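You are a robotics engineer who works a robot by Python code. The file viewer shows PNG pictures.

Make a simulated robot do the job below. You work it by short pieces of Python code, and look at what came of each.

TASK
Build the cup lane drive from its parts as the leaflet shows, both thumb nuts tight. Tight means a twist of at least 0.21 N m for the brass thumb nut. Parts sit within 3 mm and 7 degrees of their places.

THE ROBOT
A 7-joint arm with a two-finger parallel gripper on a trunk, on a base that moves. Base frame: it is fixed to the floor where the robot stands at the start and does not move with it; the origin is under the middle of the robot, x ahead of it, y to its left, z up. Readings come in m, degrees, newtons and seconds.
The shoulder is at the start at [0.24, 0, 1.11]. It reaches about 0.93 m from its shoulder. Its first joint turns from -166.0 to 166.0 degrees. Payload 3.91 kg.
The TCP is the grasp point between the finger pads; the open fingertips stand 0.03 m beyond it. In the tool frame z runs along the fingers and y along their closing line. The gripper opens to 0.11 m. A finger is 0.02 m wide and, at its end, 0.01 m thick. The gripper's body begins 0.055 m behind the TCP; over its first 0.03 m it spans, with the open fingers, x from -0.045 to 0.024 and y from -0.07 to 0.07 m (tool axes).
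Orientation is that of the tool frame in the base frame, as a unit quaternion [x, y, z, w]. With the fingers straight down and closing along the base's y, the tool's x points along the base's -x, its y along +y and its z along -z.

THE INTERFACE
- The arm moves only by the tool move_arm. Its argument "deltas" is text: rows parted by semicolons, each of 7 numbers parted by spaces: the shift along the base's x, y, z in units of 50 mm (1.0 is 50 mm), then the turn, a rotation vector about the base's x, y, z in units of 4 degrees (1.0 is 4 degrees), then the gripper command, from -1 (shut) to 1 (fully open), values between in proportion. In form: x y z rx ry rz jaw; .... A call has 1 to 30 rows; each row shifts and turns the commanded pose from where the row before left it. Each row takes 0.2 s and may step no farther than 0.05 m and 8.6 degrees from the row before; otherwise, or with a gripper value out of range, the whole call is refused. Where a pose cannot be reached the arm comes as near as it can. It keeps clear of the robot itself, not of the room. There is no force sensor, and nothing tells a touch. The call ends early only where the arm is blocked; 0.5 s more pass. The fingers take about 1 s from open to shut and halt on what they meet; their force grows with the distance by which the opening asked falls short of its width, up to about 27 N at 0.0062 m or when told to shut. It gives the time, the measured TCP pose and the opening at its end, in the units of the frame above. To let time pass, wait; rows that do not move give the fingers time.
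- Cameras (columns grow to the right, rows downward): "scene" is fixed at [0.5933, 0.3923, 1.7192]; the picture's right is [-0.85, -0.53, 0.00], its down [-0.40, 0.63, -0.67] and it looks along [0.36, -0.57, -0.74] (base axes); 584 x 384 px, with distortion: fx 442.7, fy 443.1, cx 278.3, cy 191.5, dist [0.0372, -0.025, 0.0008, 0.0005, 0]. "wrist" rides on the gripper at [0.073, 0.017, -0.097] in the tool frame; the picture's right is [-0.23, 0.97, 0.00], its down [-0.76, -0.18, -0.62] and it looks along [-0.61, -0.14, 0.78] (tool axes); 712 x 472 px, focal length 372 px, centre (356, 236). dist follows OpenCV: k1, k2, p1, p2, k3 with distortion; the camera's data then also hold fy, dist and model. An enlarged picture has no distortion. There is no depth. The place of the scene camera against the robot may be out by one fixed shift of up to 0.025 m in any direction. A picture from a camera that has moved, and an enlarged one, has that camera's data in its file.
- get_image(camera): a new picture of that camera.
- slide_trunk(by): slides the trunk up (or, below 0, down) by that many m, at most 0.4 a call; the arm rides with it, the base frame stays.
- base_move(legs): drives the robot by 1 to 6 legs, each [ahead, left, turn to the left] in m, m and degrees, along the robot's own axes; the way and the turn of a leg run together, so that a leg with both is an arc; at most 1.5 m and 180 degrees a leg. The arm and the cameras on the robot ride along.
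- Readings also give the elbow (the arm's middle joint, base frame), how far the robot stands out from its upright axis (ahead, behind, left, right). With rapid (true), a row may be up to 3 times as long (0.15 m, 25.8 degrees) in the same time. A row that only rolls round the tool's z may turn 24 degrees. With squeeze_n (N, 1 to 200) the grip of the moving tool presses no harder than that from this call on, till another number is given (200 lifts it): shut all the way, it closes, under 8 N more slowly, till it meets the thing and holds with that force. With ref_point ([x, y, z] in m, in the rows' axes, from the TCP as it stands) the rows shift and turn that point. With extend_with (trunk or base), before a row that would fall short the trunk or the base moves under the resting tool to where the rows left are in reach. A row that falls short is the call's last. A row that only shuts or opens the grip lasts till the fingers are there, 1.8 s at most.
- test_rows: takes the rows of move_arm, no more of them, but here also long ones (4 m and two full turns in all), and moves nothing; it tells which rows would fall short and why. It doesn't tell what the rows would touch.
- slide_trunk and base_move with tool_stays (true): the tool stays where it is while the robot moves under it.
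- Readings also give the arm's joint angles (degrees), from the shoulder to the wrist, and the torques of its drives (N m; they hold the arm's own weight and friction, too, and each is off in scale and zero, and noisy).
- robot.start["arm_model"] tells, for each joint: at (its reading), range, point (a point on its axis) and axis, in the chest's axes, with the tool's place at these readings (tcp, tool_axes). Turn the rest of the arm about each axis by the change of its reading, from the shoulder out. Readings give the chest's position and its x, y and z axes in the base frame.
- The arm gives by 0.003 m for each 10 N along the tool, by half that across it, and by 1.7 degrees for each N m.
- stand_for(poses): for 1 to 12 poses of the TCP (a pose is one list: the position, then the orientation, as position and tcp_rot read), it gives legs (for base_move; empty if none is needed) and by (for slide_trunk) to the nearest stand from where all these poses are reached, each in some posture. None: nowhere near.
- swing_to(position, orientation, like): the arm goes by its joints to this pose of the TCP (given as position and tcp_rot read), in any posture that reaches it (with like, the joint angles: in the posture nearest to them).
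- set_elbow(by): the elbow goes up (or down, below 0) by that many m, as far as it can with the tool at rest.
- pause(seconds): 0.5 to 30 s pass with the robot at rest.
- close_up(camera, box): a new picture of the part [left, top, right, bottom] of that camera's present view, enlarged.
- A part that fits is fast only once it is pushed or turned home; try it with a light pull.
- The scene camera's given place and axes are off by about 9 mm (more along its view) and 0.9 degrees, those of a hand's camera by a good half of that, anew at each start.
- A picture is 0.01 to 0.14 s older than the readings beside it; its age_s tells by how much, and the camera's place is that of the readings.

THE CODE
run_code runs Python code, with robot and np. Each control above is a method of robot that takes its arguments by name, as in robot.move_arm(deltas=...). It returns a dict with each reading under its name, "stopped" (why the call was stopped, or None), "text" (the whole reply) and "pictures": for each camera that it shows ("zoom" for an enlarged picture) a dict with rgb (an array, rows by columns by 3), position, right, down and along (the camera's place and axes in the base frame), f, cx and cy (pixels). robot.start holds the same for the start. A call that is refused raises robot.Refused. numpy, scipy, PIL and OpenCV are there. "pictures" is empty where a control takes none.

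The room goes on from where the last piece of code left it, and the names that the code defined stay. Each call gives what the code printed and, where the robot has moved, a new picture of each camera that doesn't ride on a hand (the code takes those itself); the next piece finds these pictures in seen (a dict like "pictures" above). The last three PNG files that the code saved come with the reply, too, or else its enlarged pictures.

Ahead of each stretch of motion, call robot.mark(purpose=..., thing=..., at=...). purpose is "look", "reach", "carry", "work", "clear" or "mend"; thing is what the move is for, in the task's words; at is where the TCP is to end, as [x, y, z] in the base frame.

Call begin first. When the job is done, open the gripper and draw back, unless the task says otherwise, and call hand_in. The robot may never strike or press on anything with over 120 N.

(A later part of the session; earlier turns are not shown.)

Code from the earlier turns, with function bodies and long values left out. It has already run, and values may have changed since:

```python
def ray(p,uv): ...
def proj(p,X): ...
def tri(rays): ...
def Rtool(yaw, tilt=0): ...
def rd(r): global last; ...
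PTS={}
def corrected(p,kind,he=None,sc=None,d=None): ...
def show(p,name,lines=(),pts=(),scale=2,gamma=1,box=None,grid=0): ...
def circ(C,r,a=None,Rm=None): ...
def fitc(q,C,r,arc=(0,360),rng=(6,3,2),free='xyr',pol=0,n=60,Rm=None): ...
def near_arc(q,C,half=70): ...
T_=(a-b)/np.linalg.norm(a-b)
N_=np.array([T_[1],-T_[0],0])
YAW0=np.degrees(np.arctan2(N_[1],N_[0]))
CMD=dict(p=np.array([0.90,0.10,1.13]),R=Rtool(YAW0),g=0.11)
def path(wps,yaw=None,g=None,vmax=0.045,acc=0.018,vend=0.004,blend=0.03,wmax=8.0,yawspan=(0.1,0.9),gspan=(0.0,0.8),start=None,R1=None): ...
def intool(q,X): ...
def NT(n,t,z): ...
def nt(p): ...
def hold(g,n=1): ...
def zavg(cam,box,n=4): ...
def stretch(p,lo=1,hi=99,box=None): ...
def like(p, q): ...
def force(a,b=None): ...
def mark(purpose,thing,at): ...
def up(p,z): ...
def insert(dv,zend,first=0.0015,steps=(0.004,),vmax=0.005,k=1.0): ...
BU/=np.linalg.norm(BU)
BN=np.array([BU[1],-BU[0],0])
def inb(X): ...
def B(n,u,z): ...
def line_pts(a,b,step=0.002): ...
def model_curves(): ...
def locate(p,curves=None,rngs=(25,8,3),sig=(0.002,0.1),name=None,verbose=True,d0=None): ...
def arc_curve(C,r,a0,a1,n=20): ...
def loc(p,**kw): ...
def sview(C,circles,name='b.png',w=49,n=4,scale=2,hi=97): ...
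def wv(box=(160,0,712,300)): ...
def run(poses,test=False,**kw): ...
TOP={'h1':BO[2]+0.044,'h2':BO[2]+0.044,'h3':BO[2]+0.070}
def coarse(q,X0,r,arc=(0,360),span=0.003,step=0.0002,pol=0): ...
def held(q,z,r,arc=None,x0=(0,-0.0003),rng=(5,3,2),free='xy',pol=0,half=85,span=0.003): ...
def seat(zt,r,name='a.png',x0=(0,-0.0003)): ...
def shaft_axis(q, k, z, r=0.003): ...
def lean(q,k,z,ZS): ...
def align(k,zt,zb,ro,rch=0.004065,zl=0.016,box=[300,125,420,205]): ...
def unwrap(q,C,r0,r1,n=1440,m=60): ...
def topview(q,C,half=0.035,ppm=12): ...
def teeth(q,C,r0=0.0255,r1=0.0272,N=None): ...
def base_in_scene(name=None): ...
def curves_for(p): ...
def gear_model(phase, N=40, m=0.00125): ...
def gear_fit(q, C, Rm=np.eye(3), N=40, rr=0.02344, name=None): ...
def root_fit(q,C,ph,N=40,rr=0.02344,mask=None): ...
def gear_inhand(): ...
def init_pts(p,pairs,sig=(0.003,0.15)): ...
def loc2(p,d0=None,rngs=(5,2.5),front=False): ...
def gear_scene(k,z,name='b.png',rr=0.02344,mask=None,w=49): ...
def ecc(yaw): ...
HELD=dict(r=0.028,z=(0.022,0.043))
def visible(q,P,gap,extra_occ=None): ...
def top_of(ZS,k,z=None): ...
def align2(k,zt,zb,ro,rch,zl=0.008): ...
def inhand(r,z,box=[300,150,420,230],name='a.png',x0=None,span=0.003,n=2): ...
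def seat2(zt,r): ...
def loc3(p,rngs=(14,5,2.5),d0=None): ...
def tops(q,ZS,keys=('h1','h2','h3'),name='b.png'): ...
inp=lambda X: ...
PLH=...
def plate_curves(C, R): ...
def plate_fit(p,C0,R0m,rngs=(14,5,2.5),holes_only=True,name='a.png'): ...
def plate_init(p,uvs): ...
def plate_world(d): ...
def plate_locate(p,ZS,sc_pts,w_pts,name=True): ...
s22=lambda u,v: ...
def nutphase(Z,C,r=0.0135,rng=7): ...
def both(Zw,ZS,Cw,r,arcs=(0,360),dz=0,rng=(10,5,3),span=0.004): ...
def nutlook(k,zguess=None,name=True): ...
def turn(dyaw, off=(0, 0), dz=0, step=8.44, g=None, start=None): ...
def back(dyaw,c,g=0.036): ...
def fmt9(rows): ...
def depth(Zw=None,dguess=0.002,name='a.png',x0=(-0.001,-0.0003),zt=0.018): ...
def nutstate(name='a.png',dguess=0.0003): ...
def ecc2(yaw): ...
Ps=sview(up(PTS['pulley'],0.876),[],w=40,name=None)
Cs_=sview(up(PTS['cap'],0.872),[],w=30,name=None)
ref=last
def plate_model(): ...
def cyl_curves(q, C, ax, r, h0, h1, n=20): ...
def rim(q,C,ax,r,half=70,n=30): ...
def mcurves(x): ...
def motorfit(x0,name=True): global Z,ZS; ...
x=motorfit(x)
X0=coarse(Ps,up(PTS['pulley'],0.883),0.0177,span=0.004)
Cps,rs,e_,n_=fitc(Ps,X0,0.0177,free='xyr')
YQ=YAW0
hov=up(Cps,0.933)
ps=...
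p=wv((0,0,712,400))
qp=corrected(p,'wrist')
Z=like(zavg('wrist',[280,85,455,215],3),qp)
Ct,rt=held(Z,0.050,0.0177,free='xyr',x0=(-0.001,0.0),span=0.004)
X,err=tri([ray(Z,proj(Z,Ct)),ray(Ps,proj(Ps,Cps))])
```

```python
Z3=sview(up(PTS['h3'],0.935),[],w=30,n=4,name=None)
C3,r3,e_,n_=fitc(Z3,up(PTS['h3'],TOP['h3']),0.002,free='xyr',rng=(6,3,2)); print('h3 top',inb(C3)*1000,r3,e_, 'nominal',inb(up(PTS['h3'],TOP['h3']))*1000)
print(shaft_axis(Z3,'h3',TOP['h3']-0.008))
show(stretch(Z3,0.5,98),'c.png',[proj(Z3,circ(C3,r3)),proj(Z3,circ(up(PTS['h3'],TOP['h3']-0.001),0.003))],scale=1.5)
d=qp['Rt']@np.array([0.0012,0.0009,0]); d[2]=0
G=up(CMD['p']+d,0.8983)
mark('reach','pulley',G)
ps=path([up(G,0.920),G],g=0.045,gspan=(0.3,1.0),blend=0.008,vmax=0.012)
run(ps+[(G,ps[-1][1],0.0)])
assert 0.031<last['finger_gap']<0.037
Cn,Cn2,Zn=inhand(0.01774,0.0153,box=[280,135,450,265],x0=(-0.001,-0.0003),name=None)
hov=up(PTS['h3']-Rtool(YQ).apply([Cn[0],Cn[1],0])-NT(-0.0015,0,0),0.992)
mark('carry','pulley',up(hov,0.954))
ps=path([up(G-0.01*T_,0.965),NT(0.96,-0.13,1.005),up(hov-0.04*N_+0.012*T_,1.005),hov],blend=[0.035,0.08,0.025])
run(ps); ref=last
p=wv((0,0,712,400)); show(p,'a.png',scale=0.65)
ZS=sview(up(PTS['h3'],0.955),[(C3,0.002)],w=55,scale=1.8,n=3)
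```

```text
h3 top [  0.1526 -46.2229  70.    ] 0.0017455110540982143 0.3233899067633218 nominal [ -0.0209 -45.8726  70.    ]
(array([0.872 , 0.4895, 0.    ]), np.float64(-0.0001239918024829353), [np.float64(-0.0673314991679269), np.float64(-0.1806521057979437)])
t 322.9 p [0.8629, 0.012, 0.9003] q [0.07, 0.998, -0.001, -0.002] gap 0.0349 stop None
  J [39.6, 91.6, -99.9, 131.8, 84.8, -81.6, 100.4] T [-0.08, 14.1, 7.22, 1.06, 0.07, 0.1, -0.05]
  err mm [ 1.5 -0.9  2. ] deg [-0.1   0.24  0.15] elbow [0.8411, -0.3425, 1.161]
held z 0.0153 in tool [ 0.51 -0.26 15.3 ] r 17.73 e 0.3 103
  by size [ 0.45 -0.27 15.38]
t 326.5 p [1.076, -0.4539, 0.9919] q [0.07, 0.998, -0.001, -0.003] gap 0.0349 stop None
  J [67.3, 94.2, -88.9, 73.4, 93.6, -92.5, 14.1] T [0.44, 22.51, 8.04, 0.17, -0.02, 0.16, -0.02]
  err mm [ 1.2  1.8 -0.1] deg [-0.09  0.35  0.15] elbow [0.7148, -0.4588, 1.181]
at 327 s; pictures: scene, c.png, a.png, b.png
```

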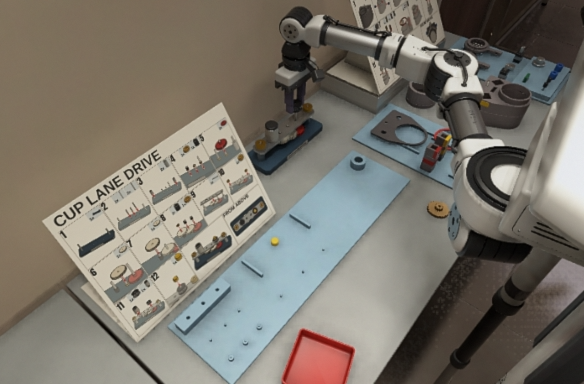

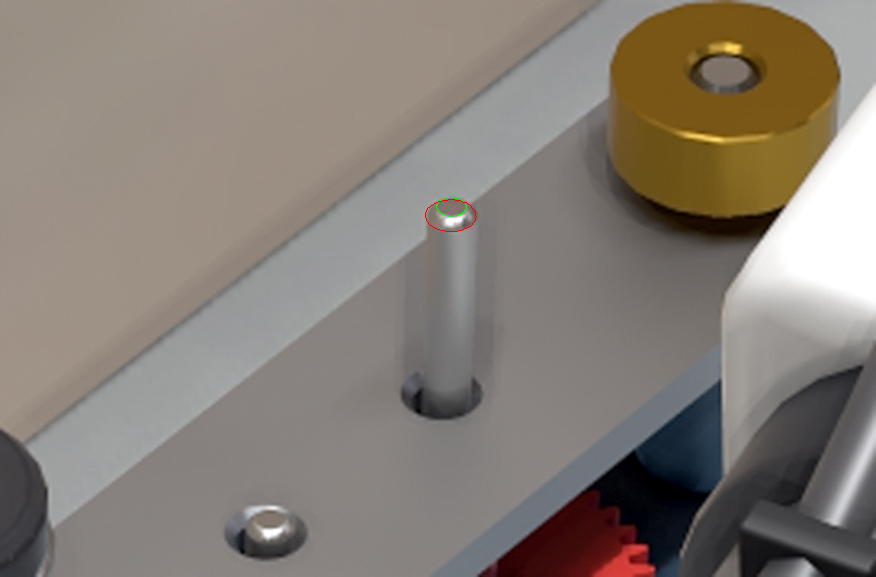

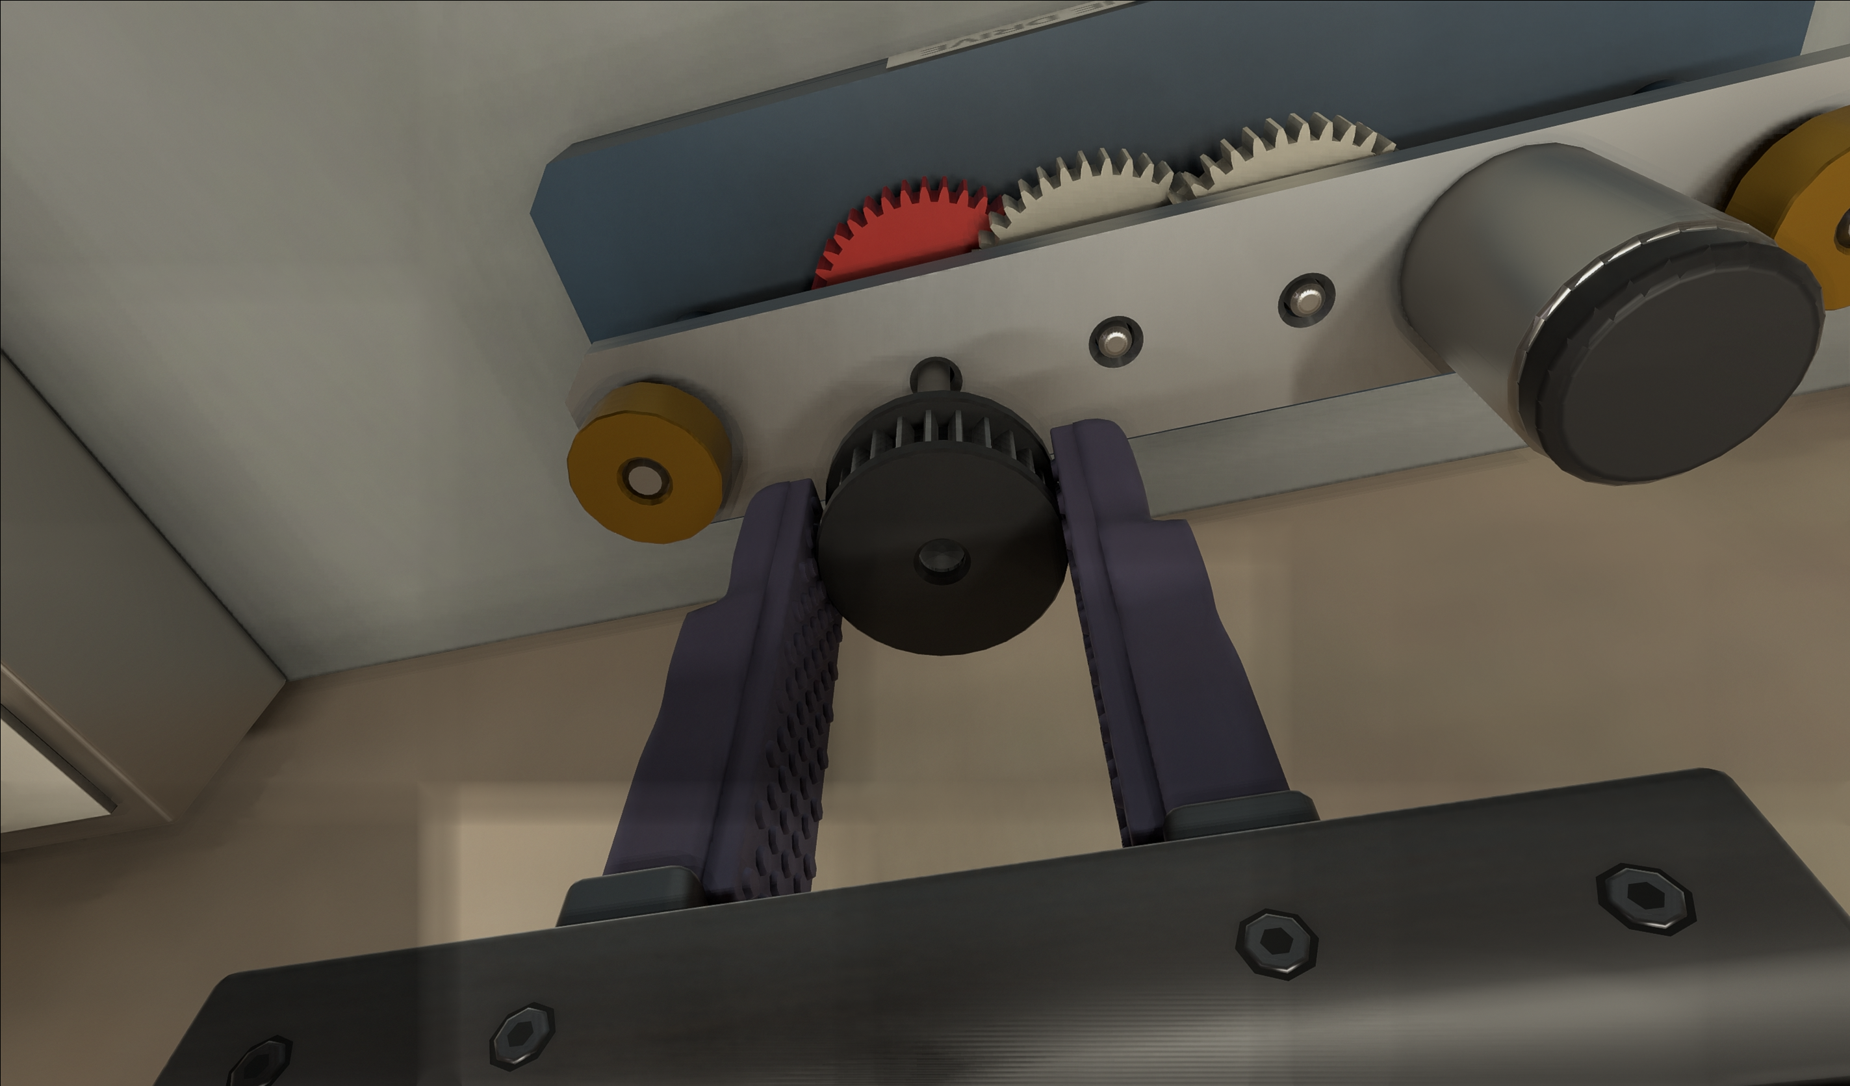

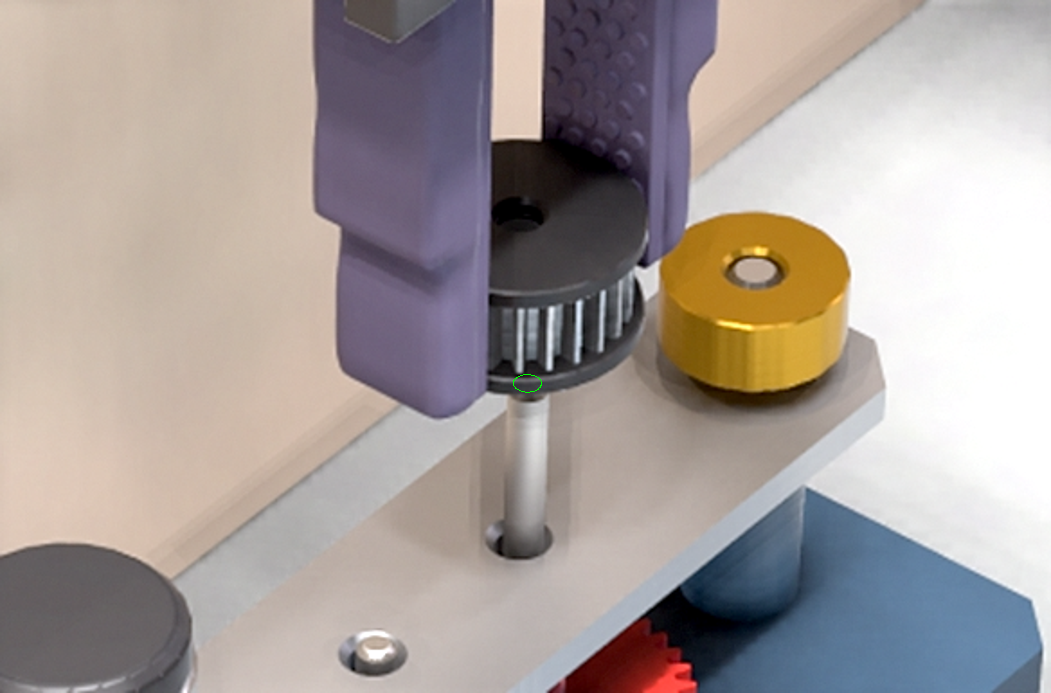

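```python
def plate_model2():
    cs=model_curves()[1:]
    for a,b,n_,z in((-0.116,-0.048,-0.045,0),(0.048,0.116,-0.045,0),(-0.04,0.04,-0.04545,-0.0015)):
        P=line_pts(B(n_,a,z),B(n_,b,z),0.003); cs.append((P,P-BN*0.001))
    for k in ('h1','h2'):
        u,r=PLH[k]; cs.append(arc_curve(B(0.00065,u,0.042),r,0,350,24))
    cs.append(arc_curve(PTS['studR'],0.003,0,350,24))
    return cs
HELD.update(r=0.020,z=(0.013,0.036))
q=locate(p,plate_model2(),rngs=(14,5,2.5),d0=np.r_[0.5*ecc2(YQ),0,0,0])
Z=like(zavg('wrist',[285,125,445,265],3),q)
Ct,rt=held(Z,0.0153,0.01774,free='xyr',x0=(0.0005,-0.0003))
Cb_,rb_,e_,n_=fitc(Z,Ct+q['Rt']@[0,0,0.018],0.01774,free='xy',arc=near_arc(Z,Ct,60),rng=(6,3,2)); print('bottom rim',inb(Cb_)*1000,intool(q,Cb_)*1000,e_)
Csc,rsc,e_,n_=fitc(ZS,coarse(ZS,Ct,0.00405,span=0.002),0.00405,free='xyr',rng=(3,2)); print('scene bore',inb(Csc)*1000,rsc,e_)
X,err=tri([ray(Z,proj(Z,Ct)),ray(ZS,proj(ZS,Csc))]); print('top wrist',inb(Ct)*1000,'tri',inb(X)*1000,np.array(err)*1000)
print('wrist silhouette',shaft_axis(Z,'h3',0.9225))
show(stretch(Z,0.5,98),'a.png',[proj(Z,circ(Ct,rt)),proj(Z,circ(Cb_,rb_)),proj(Z,circ(up(PTS['h3'],0.9197),0.003)),proj(Z,circ(B(0.00065,-0.0459,0.042),0.00493))],scale=1.6)
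show(stretch(ZS,0.5,98),'b.png',[proj(ZS,circ(Ct,rt)),proj(ZS,circ(Ct,0.00405)),proj(ZS,circ(Ct+q['Rt']@[0,0,0.018],rt)),proj(ZS,circ(up(PTS['h3'],0.94),0.003))],scale=2.2,gamma=0.7)
```

```text
locate: true-cmd mm [-0.55  0.91  0.85] rot [-0.04  0.38  0.07] n 150 inl 135 med 0.29
held z 0.0153 in tool [ 0.44 -0.27 15.3 ] r 17.7 e 0.25 101
bottom rim [  1.2724 -45.1677  81.81  ] [-0.178  -0.3129 33.2956] 0.2693457695842938
scene bore [  1.5968 -44.2255  99.8096] 0.0038607310029326056 0.3470169457812431
top wrist [  0.7733 -45.0917  99.8096] tri [  2.0291 -45.2542  98.6674] [0.3866 0.3866]
wrist silhouette (array([0.3555, 0.9347, 0.    ]), np.float64(-0.0002018826934903467), [np.float64(-0.21802385873363408), np.float64(-0.1857415282470593)])
at 327 s; pictures: a.png, b.png
```

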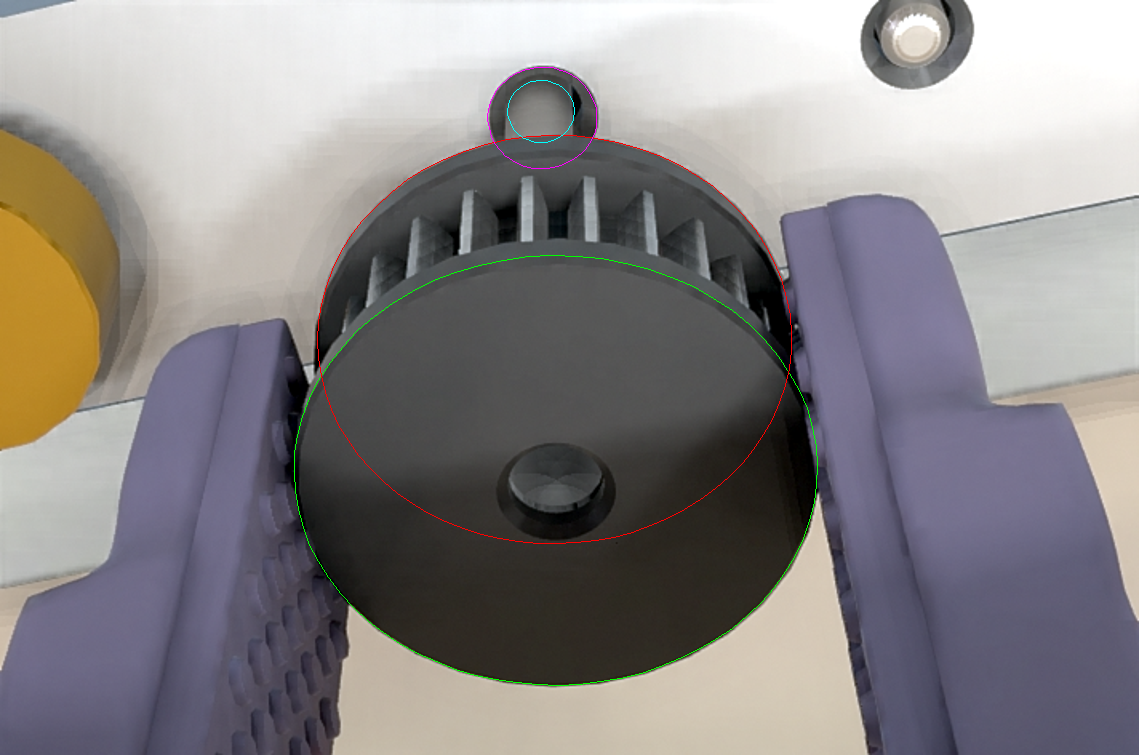

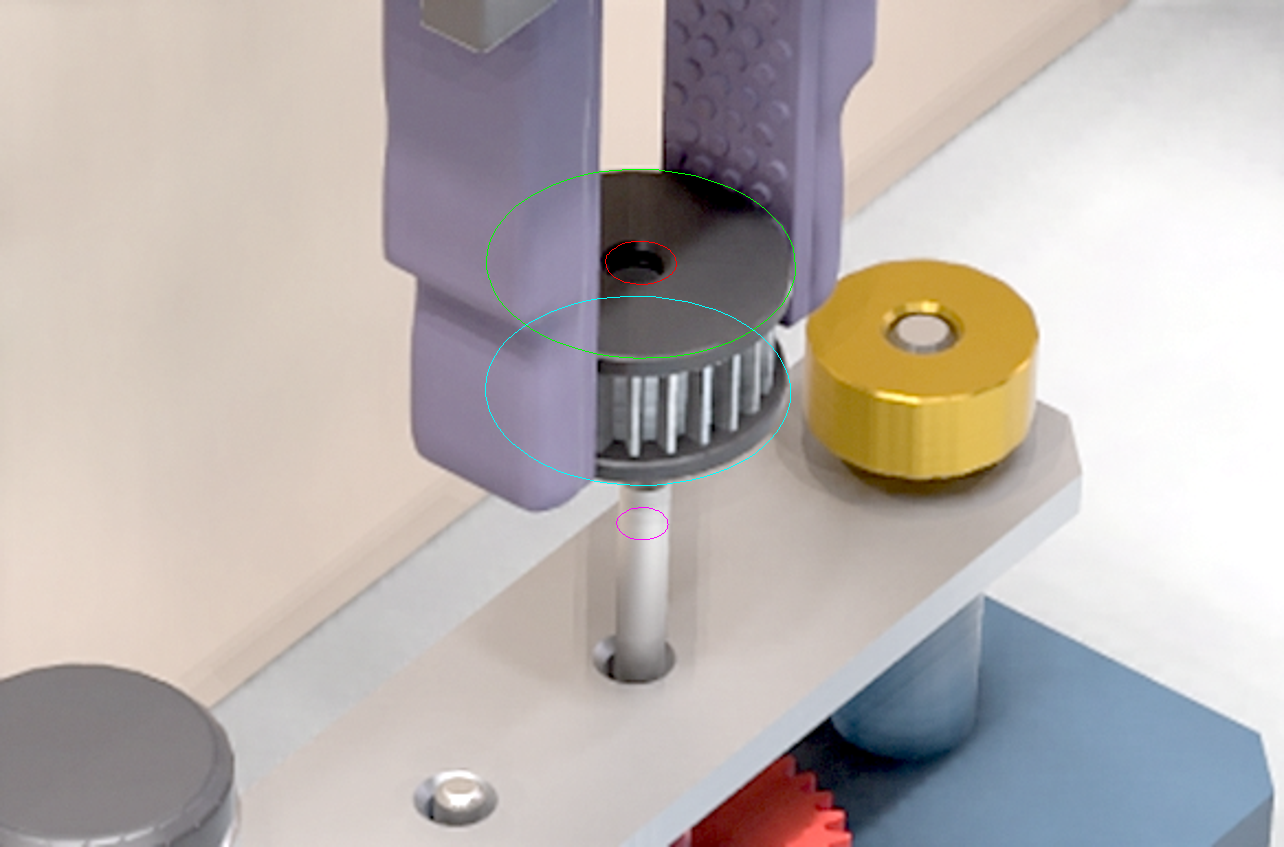

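```python
dv=-0.0010*BN-0.0010*BU
tg=up(CMD['p']+0.9*dv,0.973)
mark('carry','pulley',up(tg,0.952))
run(path([up(tg,0.986),tg],vmax=0.005,blend=0.003,vend=0.003)); F=force(ref)
if F[2]<3.5 and np.hypot(*F[:2])<4:
    run(insert(np.zeros(3),0.9515,first=0.003,vmax=0.005)); F=force(ref)
p=wv((0,0,712,400)); q=locate(p,plate_model2(),rngs=(14,5,2.5),d0=np.r_[0.5*ecc2(YQ),0,0,0])
Z=like(zavg('wrist',[285,125,445,265],3),q)
Ct,rt=held(Z,0.0153,0.01774,free='xyr',x0=(0.0005,-0.0003)); print('top',inb(Ct)*1000)
show(stretch(Z,0.5,98),'a.png',[proj(Z,circ(Ct,rt))],scale=1.4)
ZS=sview(up(PTS['h3'],0.935),[(Ct,rt),(up(PTS['h3'],TOP['h3']),0.002)],w=55,scale=1.8,n=3)
```

```text
t 327.7 p [1.0742, -0.4556, 0.9752] q [0.07, 0.998, -0.001, -0.002] gap 0.0349 stop None
  J [67.5, 92.5, -89.6, 73.8, 92.2, -91.3, 14.2] T [-0.13, 21.64, 8.2, -0.15, 0.01, 0.06, -0.08]
  err mm [0.5 0.8 2.2] deg [-0.1   0.24  0.15] elbow [0.7119, -0.4595, 1.1712]
  force on hand (n,t,z) [ 0.1 -0.4  0.9] dT [-0.57 -0.87  0.16 -0.32  0.03 -0.1  -0.06]
t 329.3 p [1.0735, -0.4559, 0.9528] q [0.07, 0.998, -0.001, -0.002] gap 0.0349 stop None
  J [67.6, 89.9, -90.8, 73.9, 90.0, -89.4, 14.3] T [0.19, 21.33, 8.22, 0.44, 0.01, 0.07, -0.05]
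  err mm [-0.2  0.5  1.3] deg [-0.1   0.24  0.15] elbow [0.7148, -0.4593, 1.1622]
  force on hand (n,t,z) [ 0.3 -0.5  1.2] dT [-0.25 -1.18  0.18  0.27  0.03 -0.09 -0.03]
locate: true-cmd mm [-0.37  0.63  2.01] rot [-0.07  0.28  0.01] n 103 inl 91 med 0.29
held z 0.0153 in tool [ 0.44 -0.27 15.3 ] r 17.72 e 0.24 92
top [  0.1109 -46.2491  60.4651]
at 329 s; pictures: scene, a.png, b.png
```

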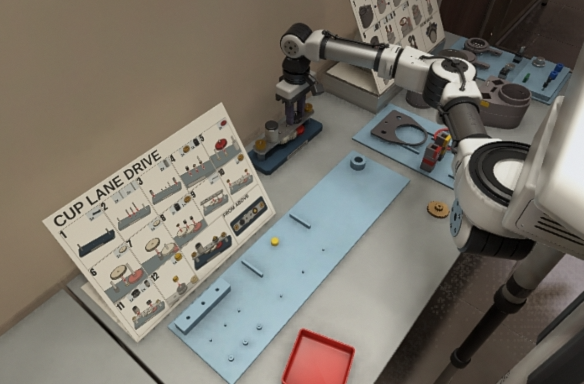

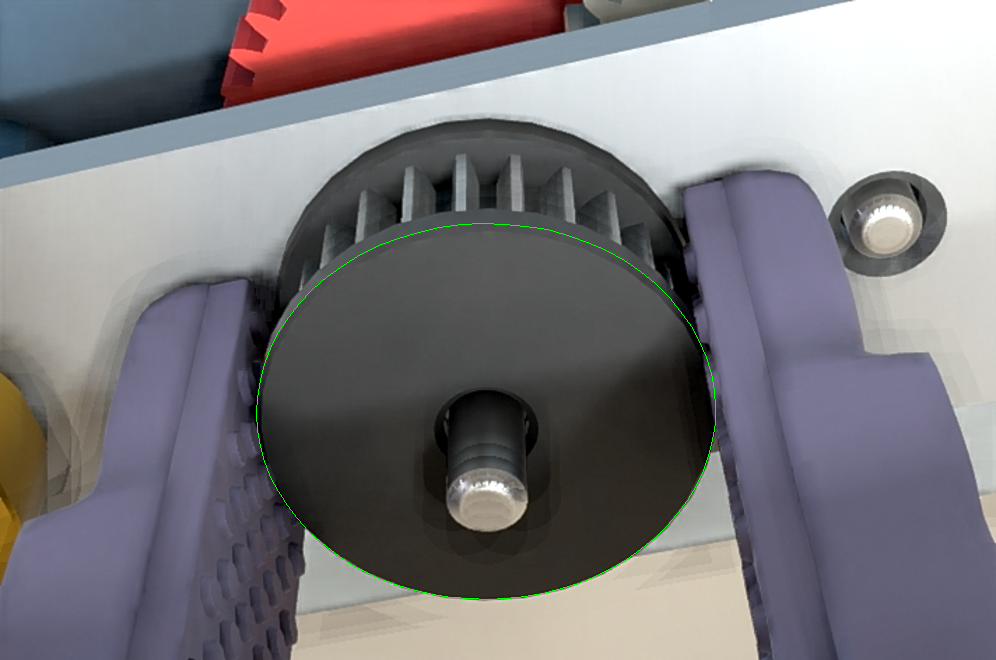

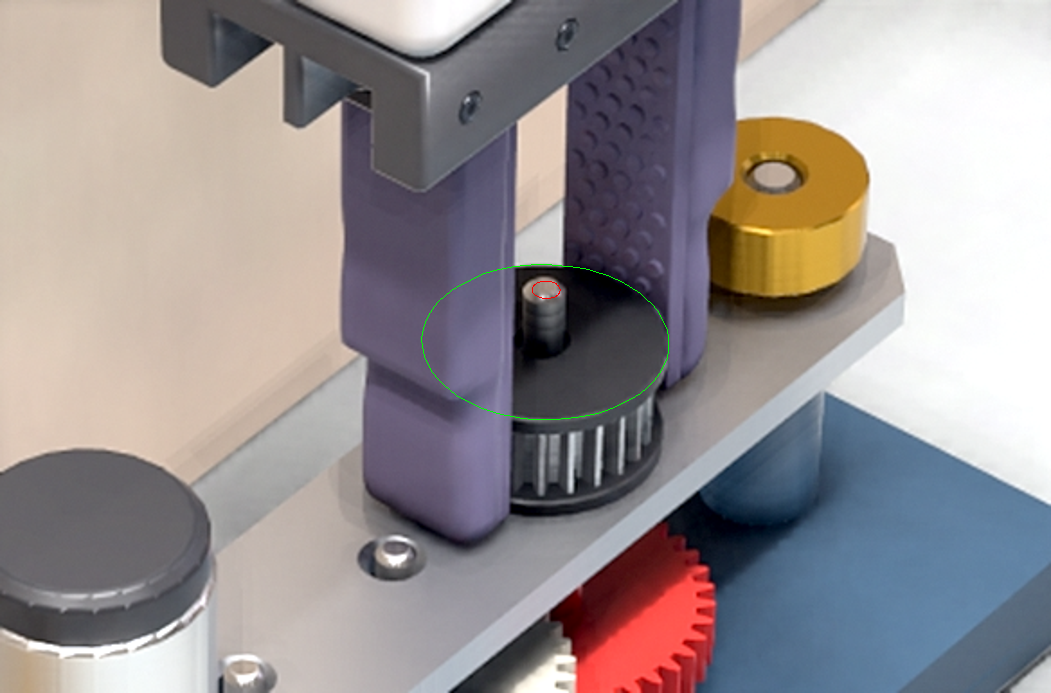

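```python
X0=coarse(Cs_,up(PTS['cap'],0.878),0.007,span=0.003); Ccs,rs,e_,n_=fitc(Cs_,X0,0.007,free='xyr'); print(PTS['cap'],Ccs,rs,e_)
show(Cs_,'c.png',[proj(Cs_,circ(Ccs,rs)),proj(Cs_,circ(up(Ccs,0.8655),0.00875))],scale=1.5)
YC=YAW0+50
hov=up(Ccs,0.928)
mark('clear','pulley',up(CMD['p'],0.99))
run(hold(0.042,1))
mark('reach','cap',up(hov,0.8985))
ps=path([up(CMD['p'],1.005),NT(1.00,-0.24,1.005),up(hov-0.03*T_,0.97),hov],yaw=YC,g=0.034,yawspan=(0.2,0.85),gspan=(0.3,0.8),blend=[0.018,0.07,0.03])
print([(np.round(nt(x[0]),3)).tolist() for x in ps]); run(ps)
p=wv((0,0,712,400)); qc=corrected(p,'wrist'); 
Z=like(zavg('wrist',[317,125,417,205],3),qc)
Ct,rt=held(Z,0.050,0.007,free='xyr',x0=(-0.001,0.0),span=0.004)
X,err=tri([ray(Z,proj(Z,Ct)),ray(Cs_,proj(Cs_,Ccs))]); print(X,np.array(err)*1000,intool(Z,X)*1000)
show(stretch(Z,0.5,99),'a.png',[proj(Z,circ(Ct,rt)),proj(Z,circ(up(Ct,0.8655),0.00875))],scale=1.6)
Zb=sview(up(PTS['h3'],0.94),[(up(PTS['h3'],TOP['h3']),0.002)],w=40,scale=1.6,n=3,name='b.png')
```

```text
[ 0.9206 -0.1064  0.8784] [ 0.921  -0.1069  0.878 ] 0.007208187031114825 0.368227393811688
t 330.2 p [1.0735, -0.4558, 0.9525] q [0.07, 0.998, -0.001, -0.002] gap 0.0419 stop None
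  J [67.6, 89.8, -90.8, 73.9, 90.0, -89.4, 14.3] T [-0.04, 21.4, 8.08, 0.42, 0.05, 0.07, -0.09]
  err mm [-0.2  0.6  1. ] deg [-0.1   0.24  0.15] elbow [0.7148, -0.4593, 1.1622]
[[1.128, -0.299, 0.965], [1.127, -0.299, 0.995], [1.093, -0.283, 1.005], [1.054, -0.265, 1.005], [1.02, -0.24, 1.003], [0.994, -0.207, 1.0], [0.977, -0.168, 0.994], [0.965, -0.127, 0.988], [0.952, -0.087, 0.982], [0.94, -0.047, 0.976], [0.93, -0.012, 0.967], [0.927, 0.009, 0.95], [0.927, 0.02, 0.935], [0.927, 0.025, 0.928]]
t 333.7 p [0.9209, -0.108, 0.9293] q [-0.356, 0.934, -0.002, 0.0] gap 0.034 stop None
  J [58.8, 88.4, -94.0, 128.0, 86.0, -88.0, 27.5] T [-0.37, 13.71, 7.26, 1.3, -0.04, 0.12, -0.03]
  err mm [-0.1 -1.1  1.3] deg [-0.21 -0.08 -0.1 ] elbow [0.7591, -0.4316, 1.148]
held z 0.05 in tool [-1.34  1.53 49.99] r 6.96 e 0.22 111
[ 0.9203 -0.1058  0.8797] [0.076 0.076] [-0.7632  1.5938 48.812 ]
at 334 s; pictures: scene, c.png, a.png, b.png
```

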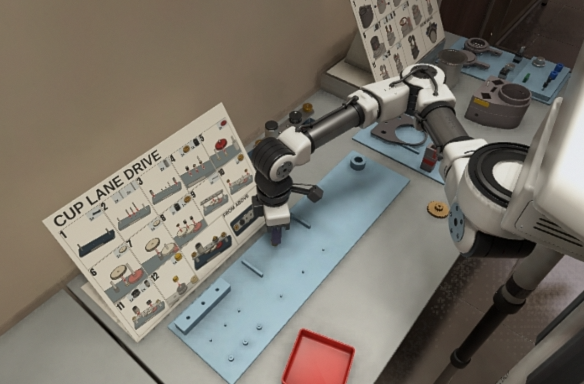

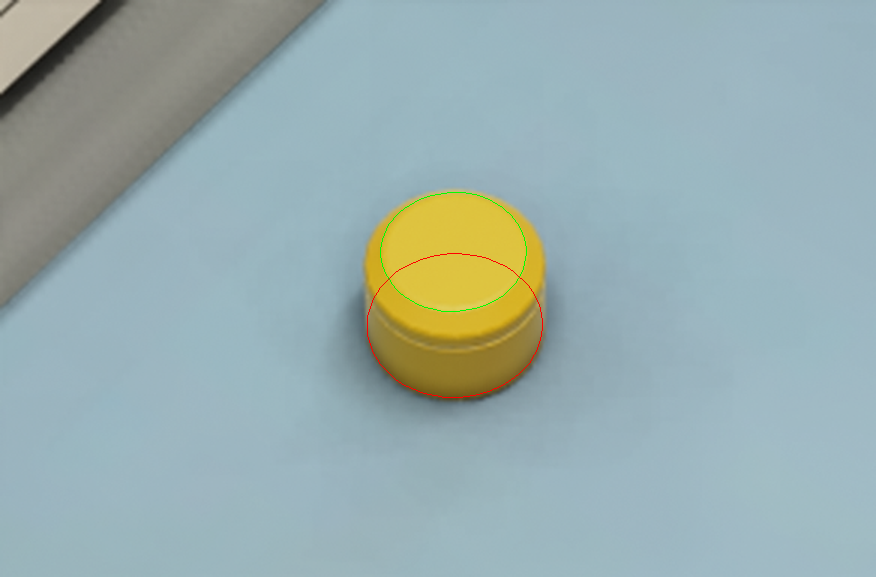

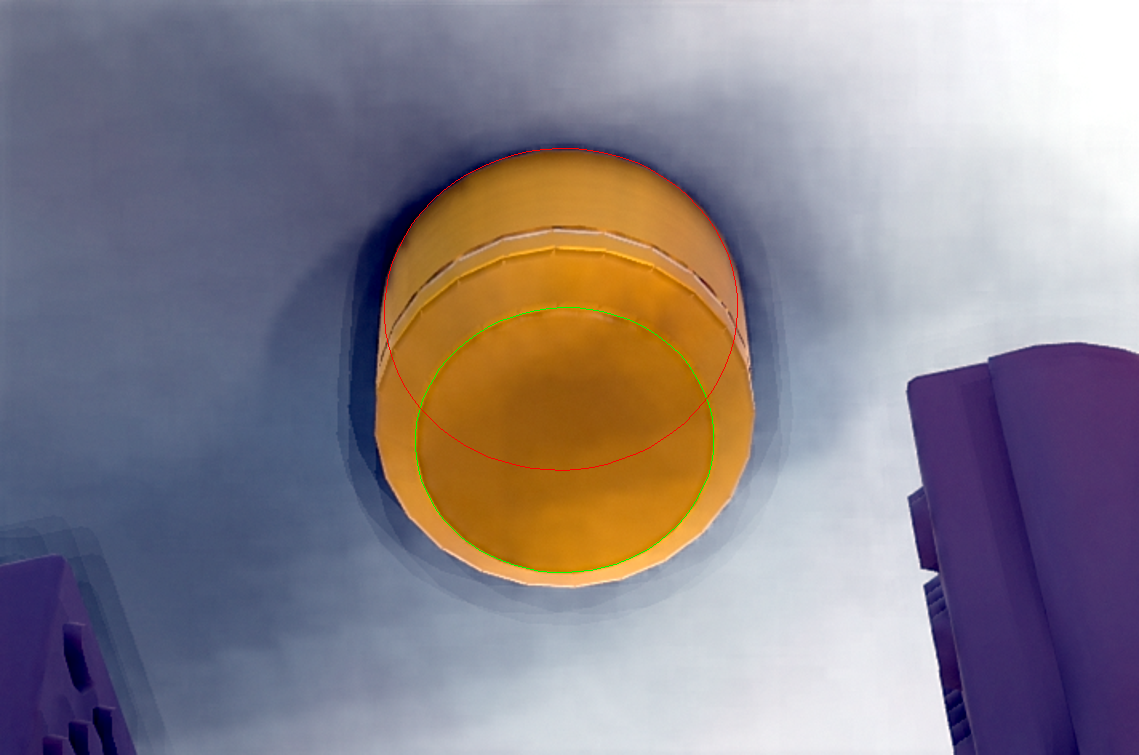

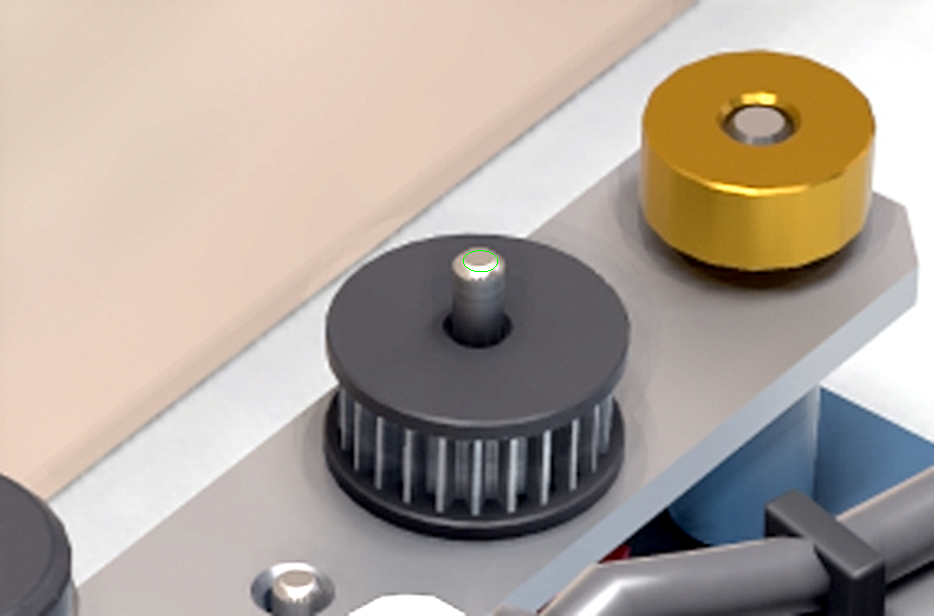

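```python
d=qc['Rt']@np.array([0.0,0.0018,0]); d[2]=0
G=up(CMD['p']+d,0.8985)
mark('reach','cap',G)
ps=path([up(G,0.916),G],g=0.027,gspan=(0.3,1.0),blend=0.008,vmax=0.012)
run(ps+[(G,ps[-1][1],0.0)])
assert 0.014<last['finger_gap']<0.019
Cn,Cn2,Zn=inhand(0.00696,0.020,box=[315,160,415,240],x0=(-0.001,-0.0003),name='c.png')
YC2=YAW0+100
hov=up(PTS['h3']-Rtool(YC2).apply([Cn[0],Cn[1],0])-NT(0.0005,-0.0018,0),0.993)
mark('carry','cap',up(hov,0.971))
ps=path([up(G-0.012*T_,0.965),NT(0.985,-0.16,1.005),up(hov-0.04*N_+0.012*T_,1.005),hov],yaw=YC2,yawspan=(0.12,0.85),blend=[0.035,0.08,0.025])
run(ps); ref=last
p=wv((0,0,712,400)); show(p,'a.png',scale=0.65)
ZS=sview(up(PTS['h3'],0.955),[],w=45,scale=1.8,n=3)
```

```text
t 335.2 p [0.9199, -0.1053, 0.8995] q [-0.356, 0.934, -0.002, 0.0] gap 0.017 stop None
  J [58.5, 86.1, -97.9, 127.6, 81.9, -86.4, 27.8] T [-0.1, 14.26, 7.67, 1.4, 0.05, 0.03, -0.06]
  err mm [0.1 0.3 1. ] deg [-0.21 -0.08 -0.1 ] elbow [0.7598, -0.428, 1.1331]
held z 0.02 in tool [-0.95 -0.35 20.  ] r 6.95 e 0.29 107
  by size [-1.07 -0.37 20.18]
t 338.2 p [1.0712, -0.4535, 0.9942] q [0.719, -0.695, 0.002, 0.001] gap 0.0166 stop None
  J [68.1, 90.0, -85.5, 75.0, 88.8, -94.2, -85.1] T [0.4, 21.72, 7.92, 1.15, -0.03, 0.17, -0.02]
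  err mm [-1.   1.2  1.2] deg [-0.24 -0.08  0.12] elbow [0.7124, -0.4615, 1.1726]
at 338 s; pictures: scene, c.png, a.png, b.png
```

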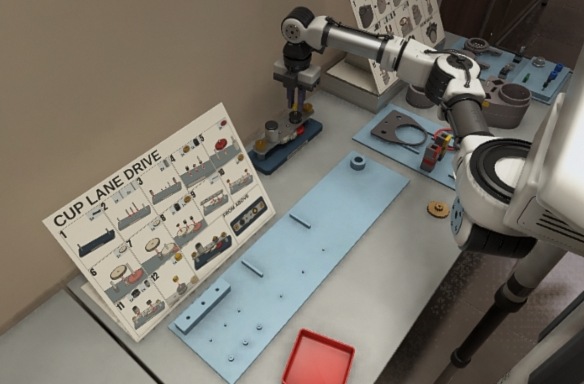

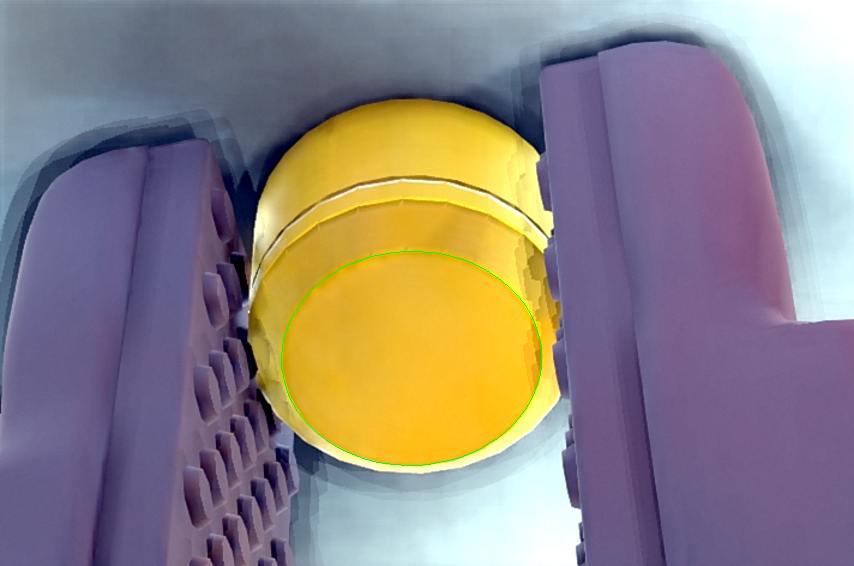

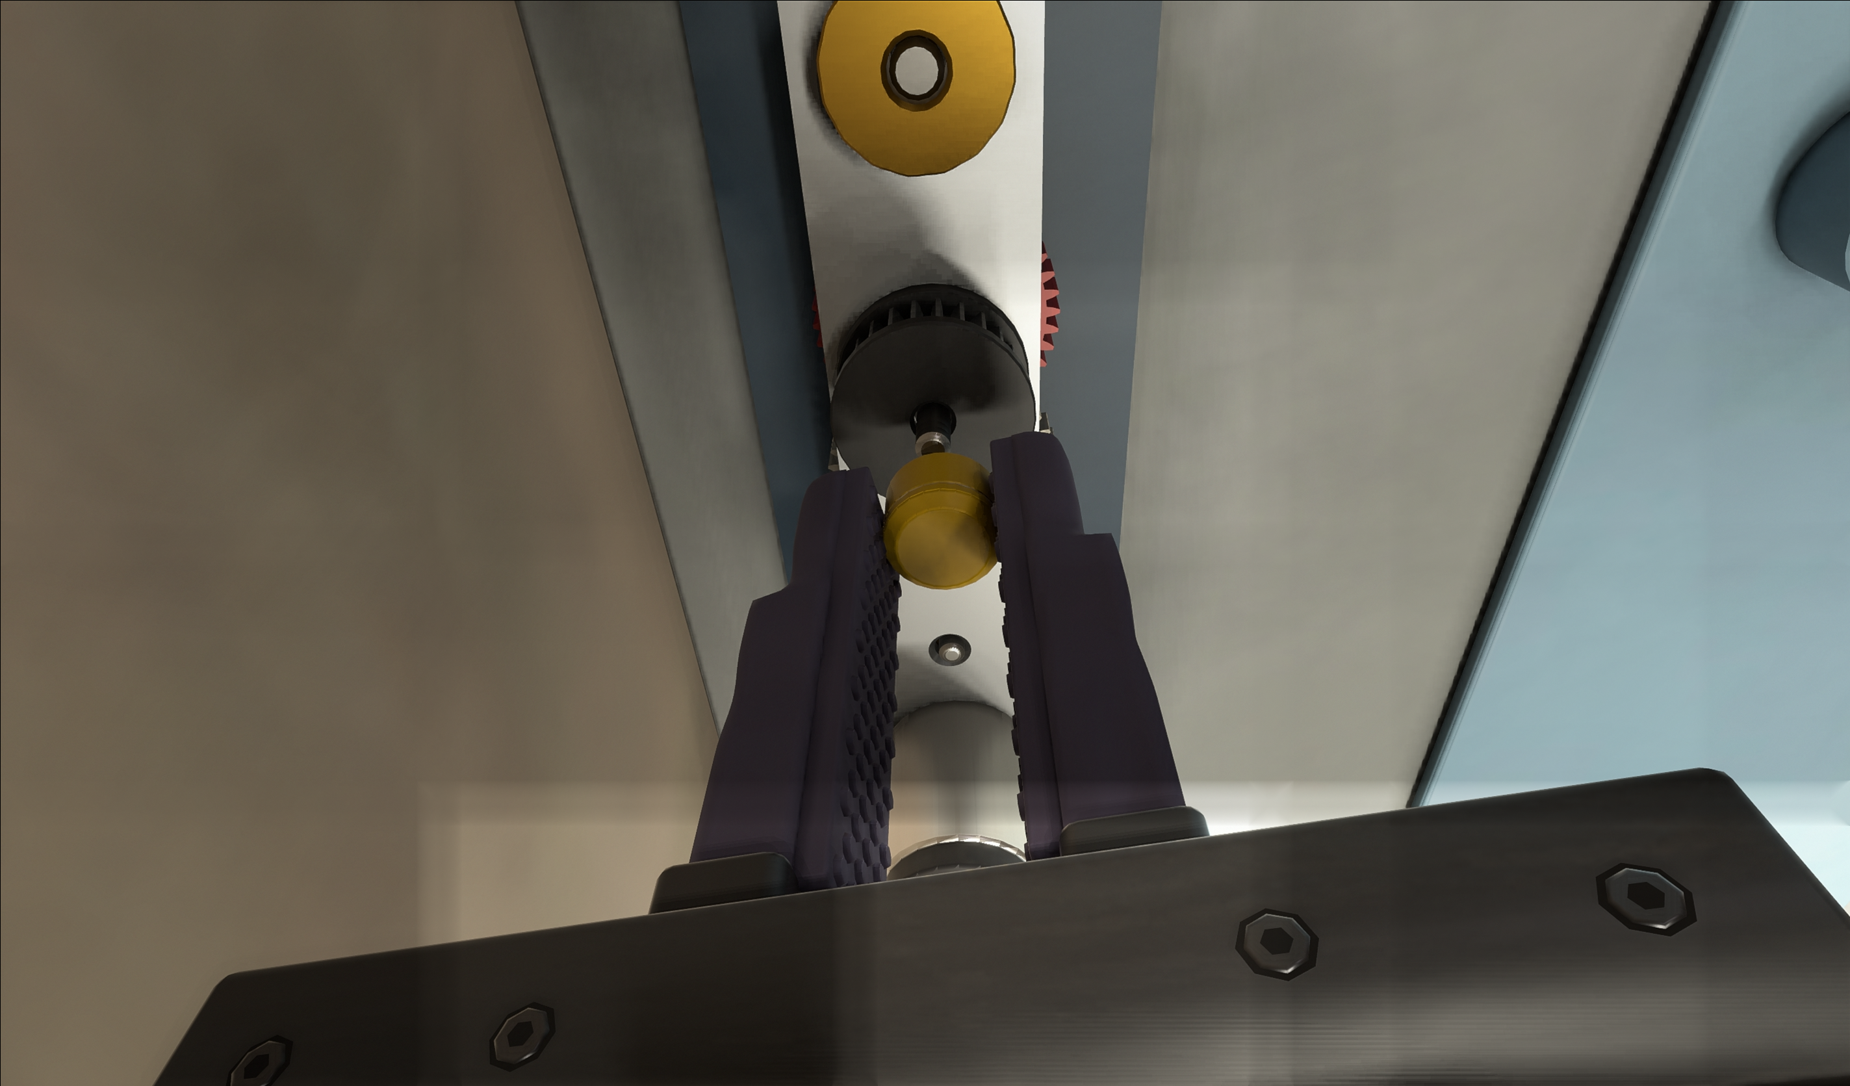

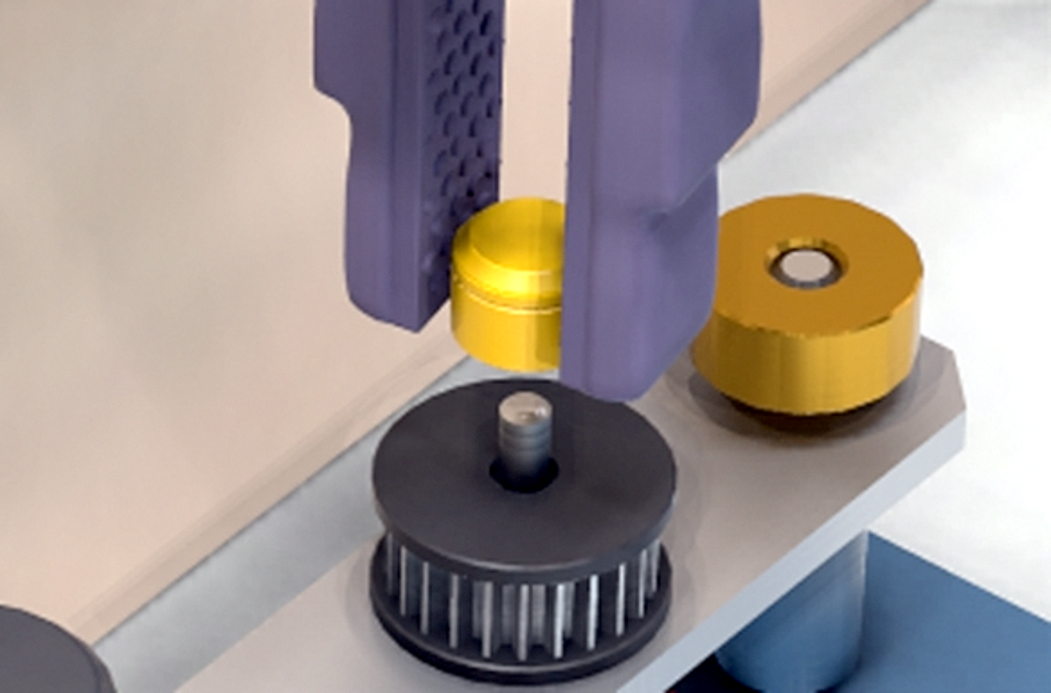

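```python
HELD.update(r=0.011,z=(0.018,0.036))
cs=model_curves()+[arc_curve(B(0.00065,PLH['h1'][0],0.042),0.00493,0,350,24),arc_curve(PTS['studR'],0.003,0,350,24)]
q=locate(p,cs,rngs=(14,5,2.5),d0=np.r_[0.5*ecc2(YC2),0,0,0])
Z=like(zavg('wrist',[305,140,425,235],3),q)
Ct,rt=held(Z,0.020,0.00696,free='xyr',x0=(-0.001,-0.0003))
Cb_,rb_,e_,n_=fitc(Z,Ct+q['Rt']@[0,0,0.0133],0.0089,free='xy',arc=near_arc(Z,Ct,65),rng=(6,3,2)); print('bottom rim',inb(Cb_)*1000,intool(q,Cb_)*1000,e_)
a0,a1=near_arc(ZS,Cb_,80)
Cbs,rbs,e_,n_=fitc(ZS,Cb_,0.0089,free='xy',arc=(a0,a1-55),rng=(10,5,2)); print('scene rim',inb(Cbs)*1000,e_,n_)
X,err=tri([ray(Z,proj(Z,Cb_)),ray(ZS,proj(ZS,Cbs))]); print('top wrist',inb(Ct)*1000,'bottom tri',inb(X)*1000,np.array(err)*1000)
T3=up(PTS['h3'],TOP['h3'])
Tw,r_,e_,n_=fitc(Z,T3,0.0018,free='xy',arc=near_arc(Z,T3,80),rng=(5,3,2)); Ts,r2,e2,n_=fitc(ZS,T3,0.0018,free='xy',rng=(4,2))
XT,err=tri([ray(Z,proj(Z,Tw)),ray(ZS,proj(ZS,Ts))]); print('tip',inb(Tw)*1000,inb(Ts)*1000,inb(XT)*1000,np.array(err)*1000)
print('wrist sil',shaft_axis(Z,'h3',TOP['h3']-0.003)); print('scene sil',shaft_axis(ZS,'h3',TOP['h3']-0.005))
show(stretch(Z,0.5,98),'a.png',[proj(Z,circ(Ct,rt)),proj(Z,circ(Cb_,rb_)),proj(Z,circ(XT,0.0018)),proj(Z,circ(XT-[0,0,0.0012],0.003))],scale=1.6)
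show(stretch(ZS,0.5,98),'b.png',[proj(ZS,circ(X-q['Rt']@[0,0,0.0133],rt)),proj(ZS,circ(X,0.0089)),proj(ZS,circ(XT,0.0018)),proj(ZS,circ(XT-[0,0,0.0012],0.003))],scale=2.2)
```

```text
locate: true-cmd mm [-0.27 -0.17 -0.04] rot [-0.1  -0.    0.07] n 142 inl 119 med 0.36
held z 0.02 in tool [-1.31 -0.04 20.  ] r 7.1 e 0.47 72
bottom rim [ -0.7774 -43.7843  81.9121] [-1.4924 -0.4059 33.2992] 0.4590882392493719
scene rim [ -1.5574 -45.0184  81.9121] 0.20295709414898844 8
top wrist [ -1.1082 -44.0036  95.2121] bottom tri [ -1.3065 -44.4323  82.4079] [0.589 0.589]
tip [ -0.0754 -45.6194  70.    ] [  0.6778 -46.3481  70.    ] [  0.0683 -45.8232  70.5393] [0.1781 0.1781]
wrist sil (array([-0.9837,  0.1796,  0.    ]), np.float64(-0.00032759983564154276), [np.float64(0.44839114907406963), np.float64(-1.1035908203571552)])
scene sil (array([0.872 , 0.4895, 0.    ]), np.float64(0.00022481848915721105), [np.float64(0.17910519418752885), np.float64(0.2705317841268932)])
at 338 s; pictures: a.png, b.png
```

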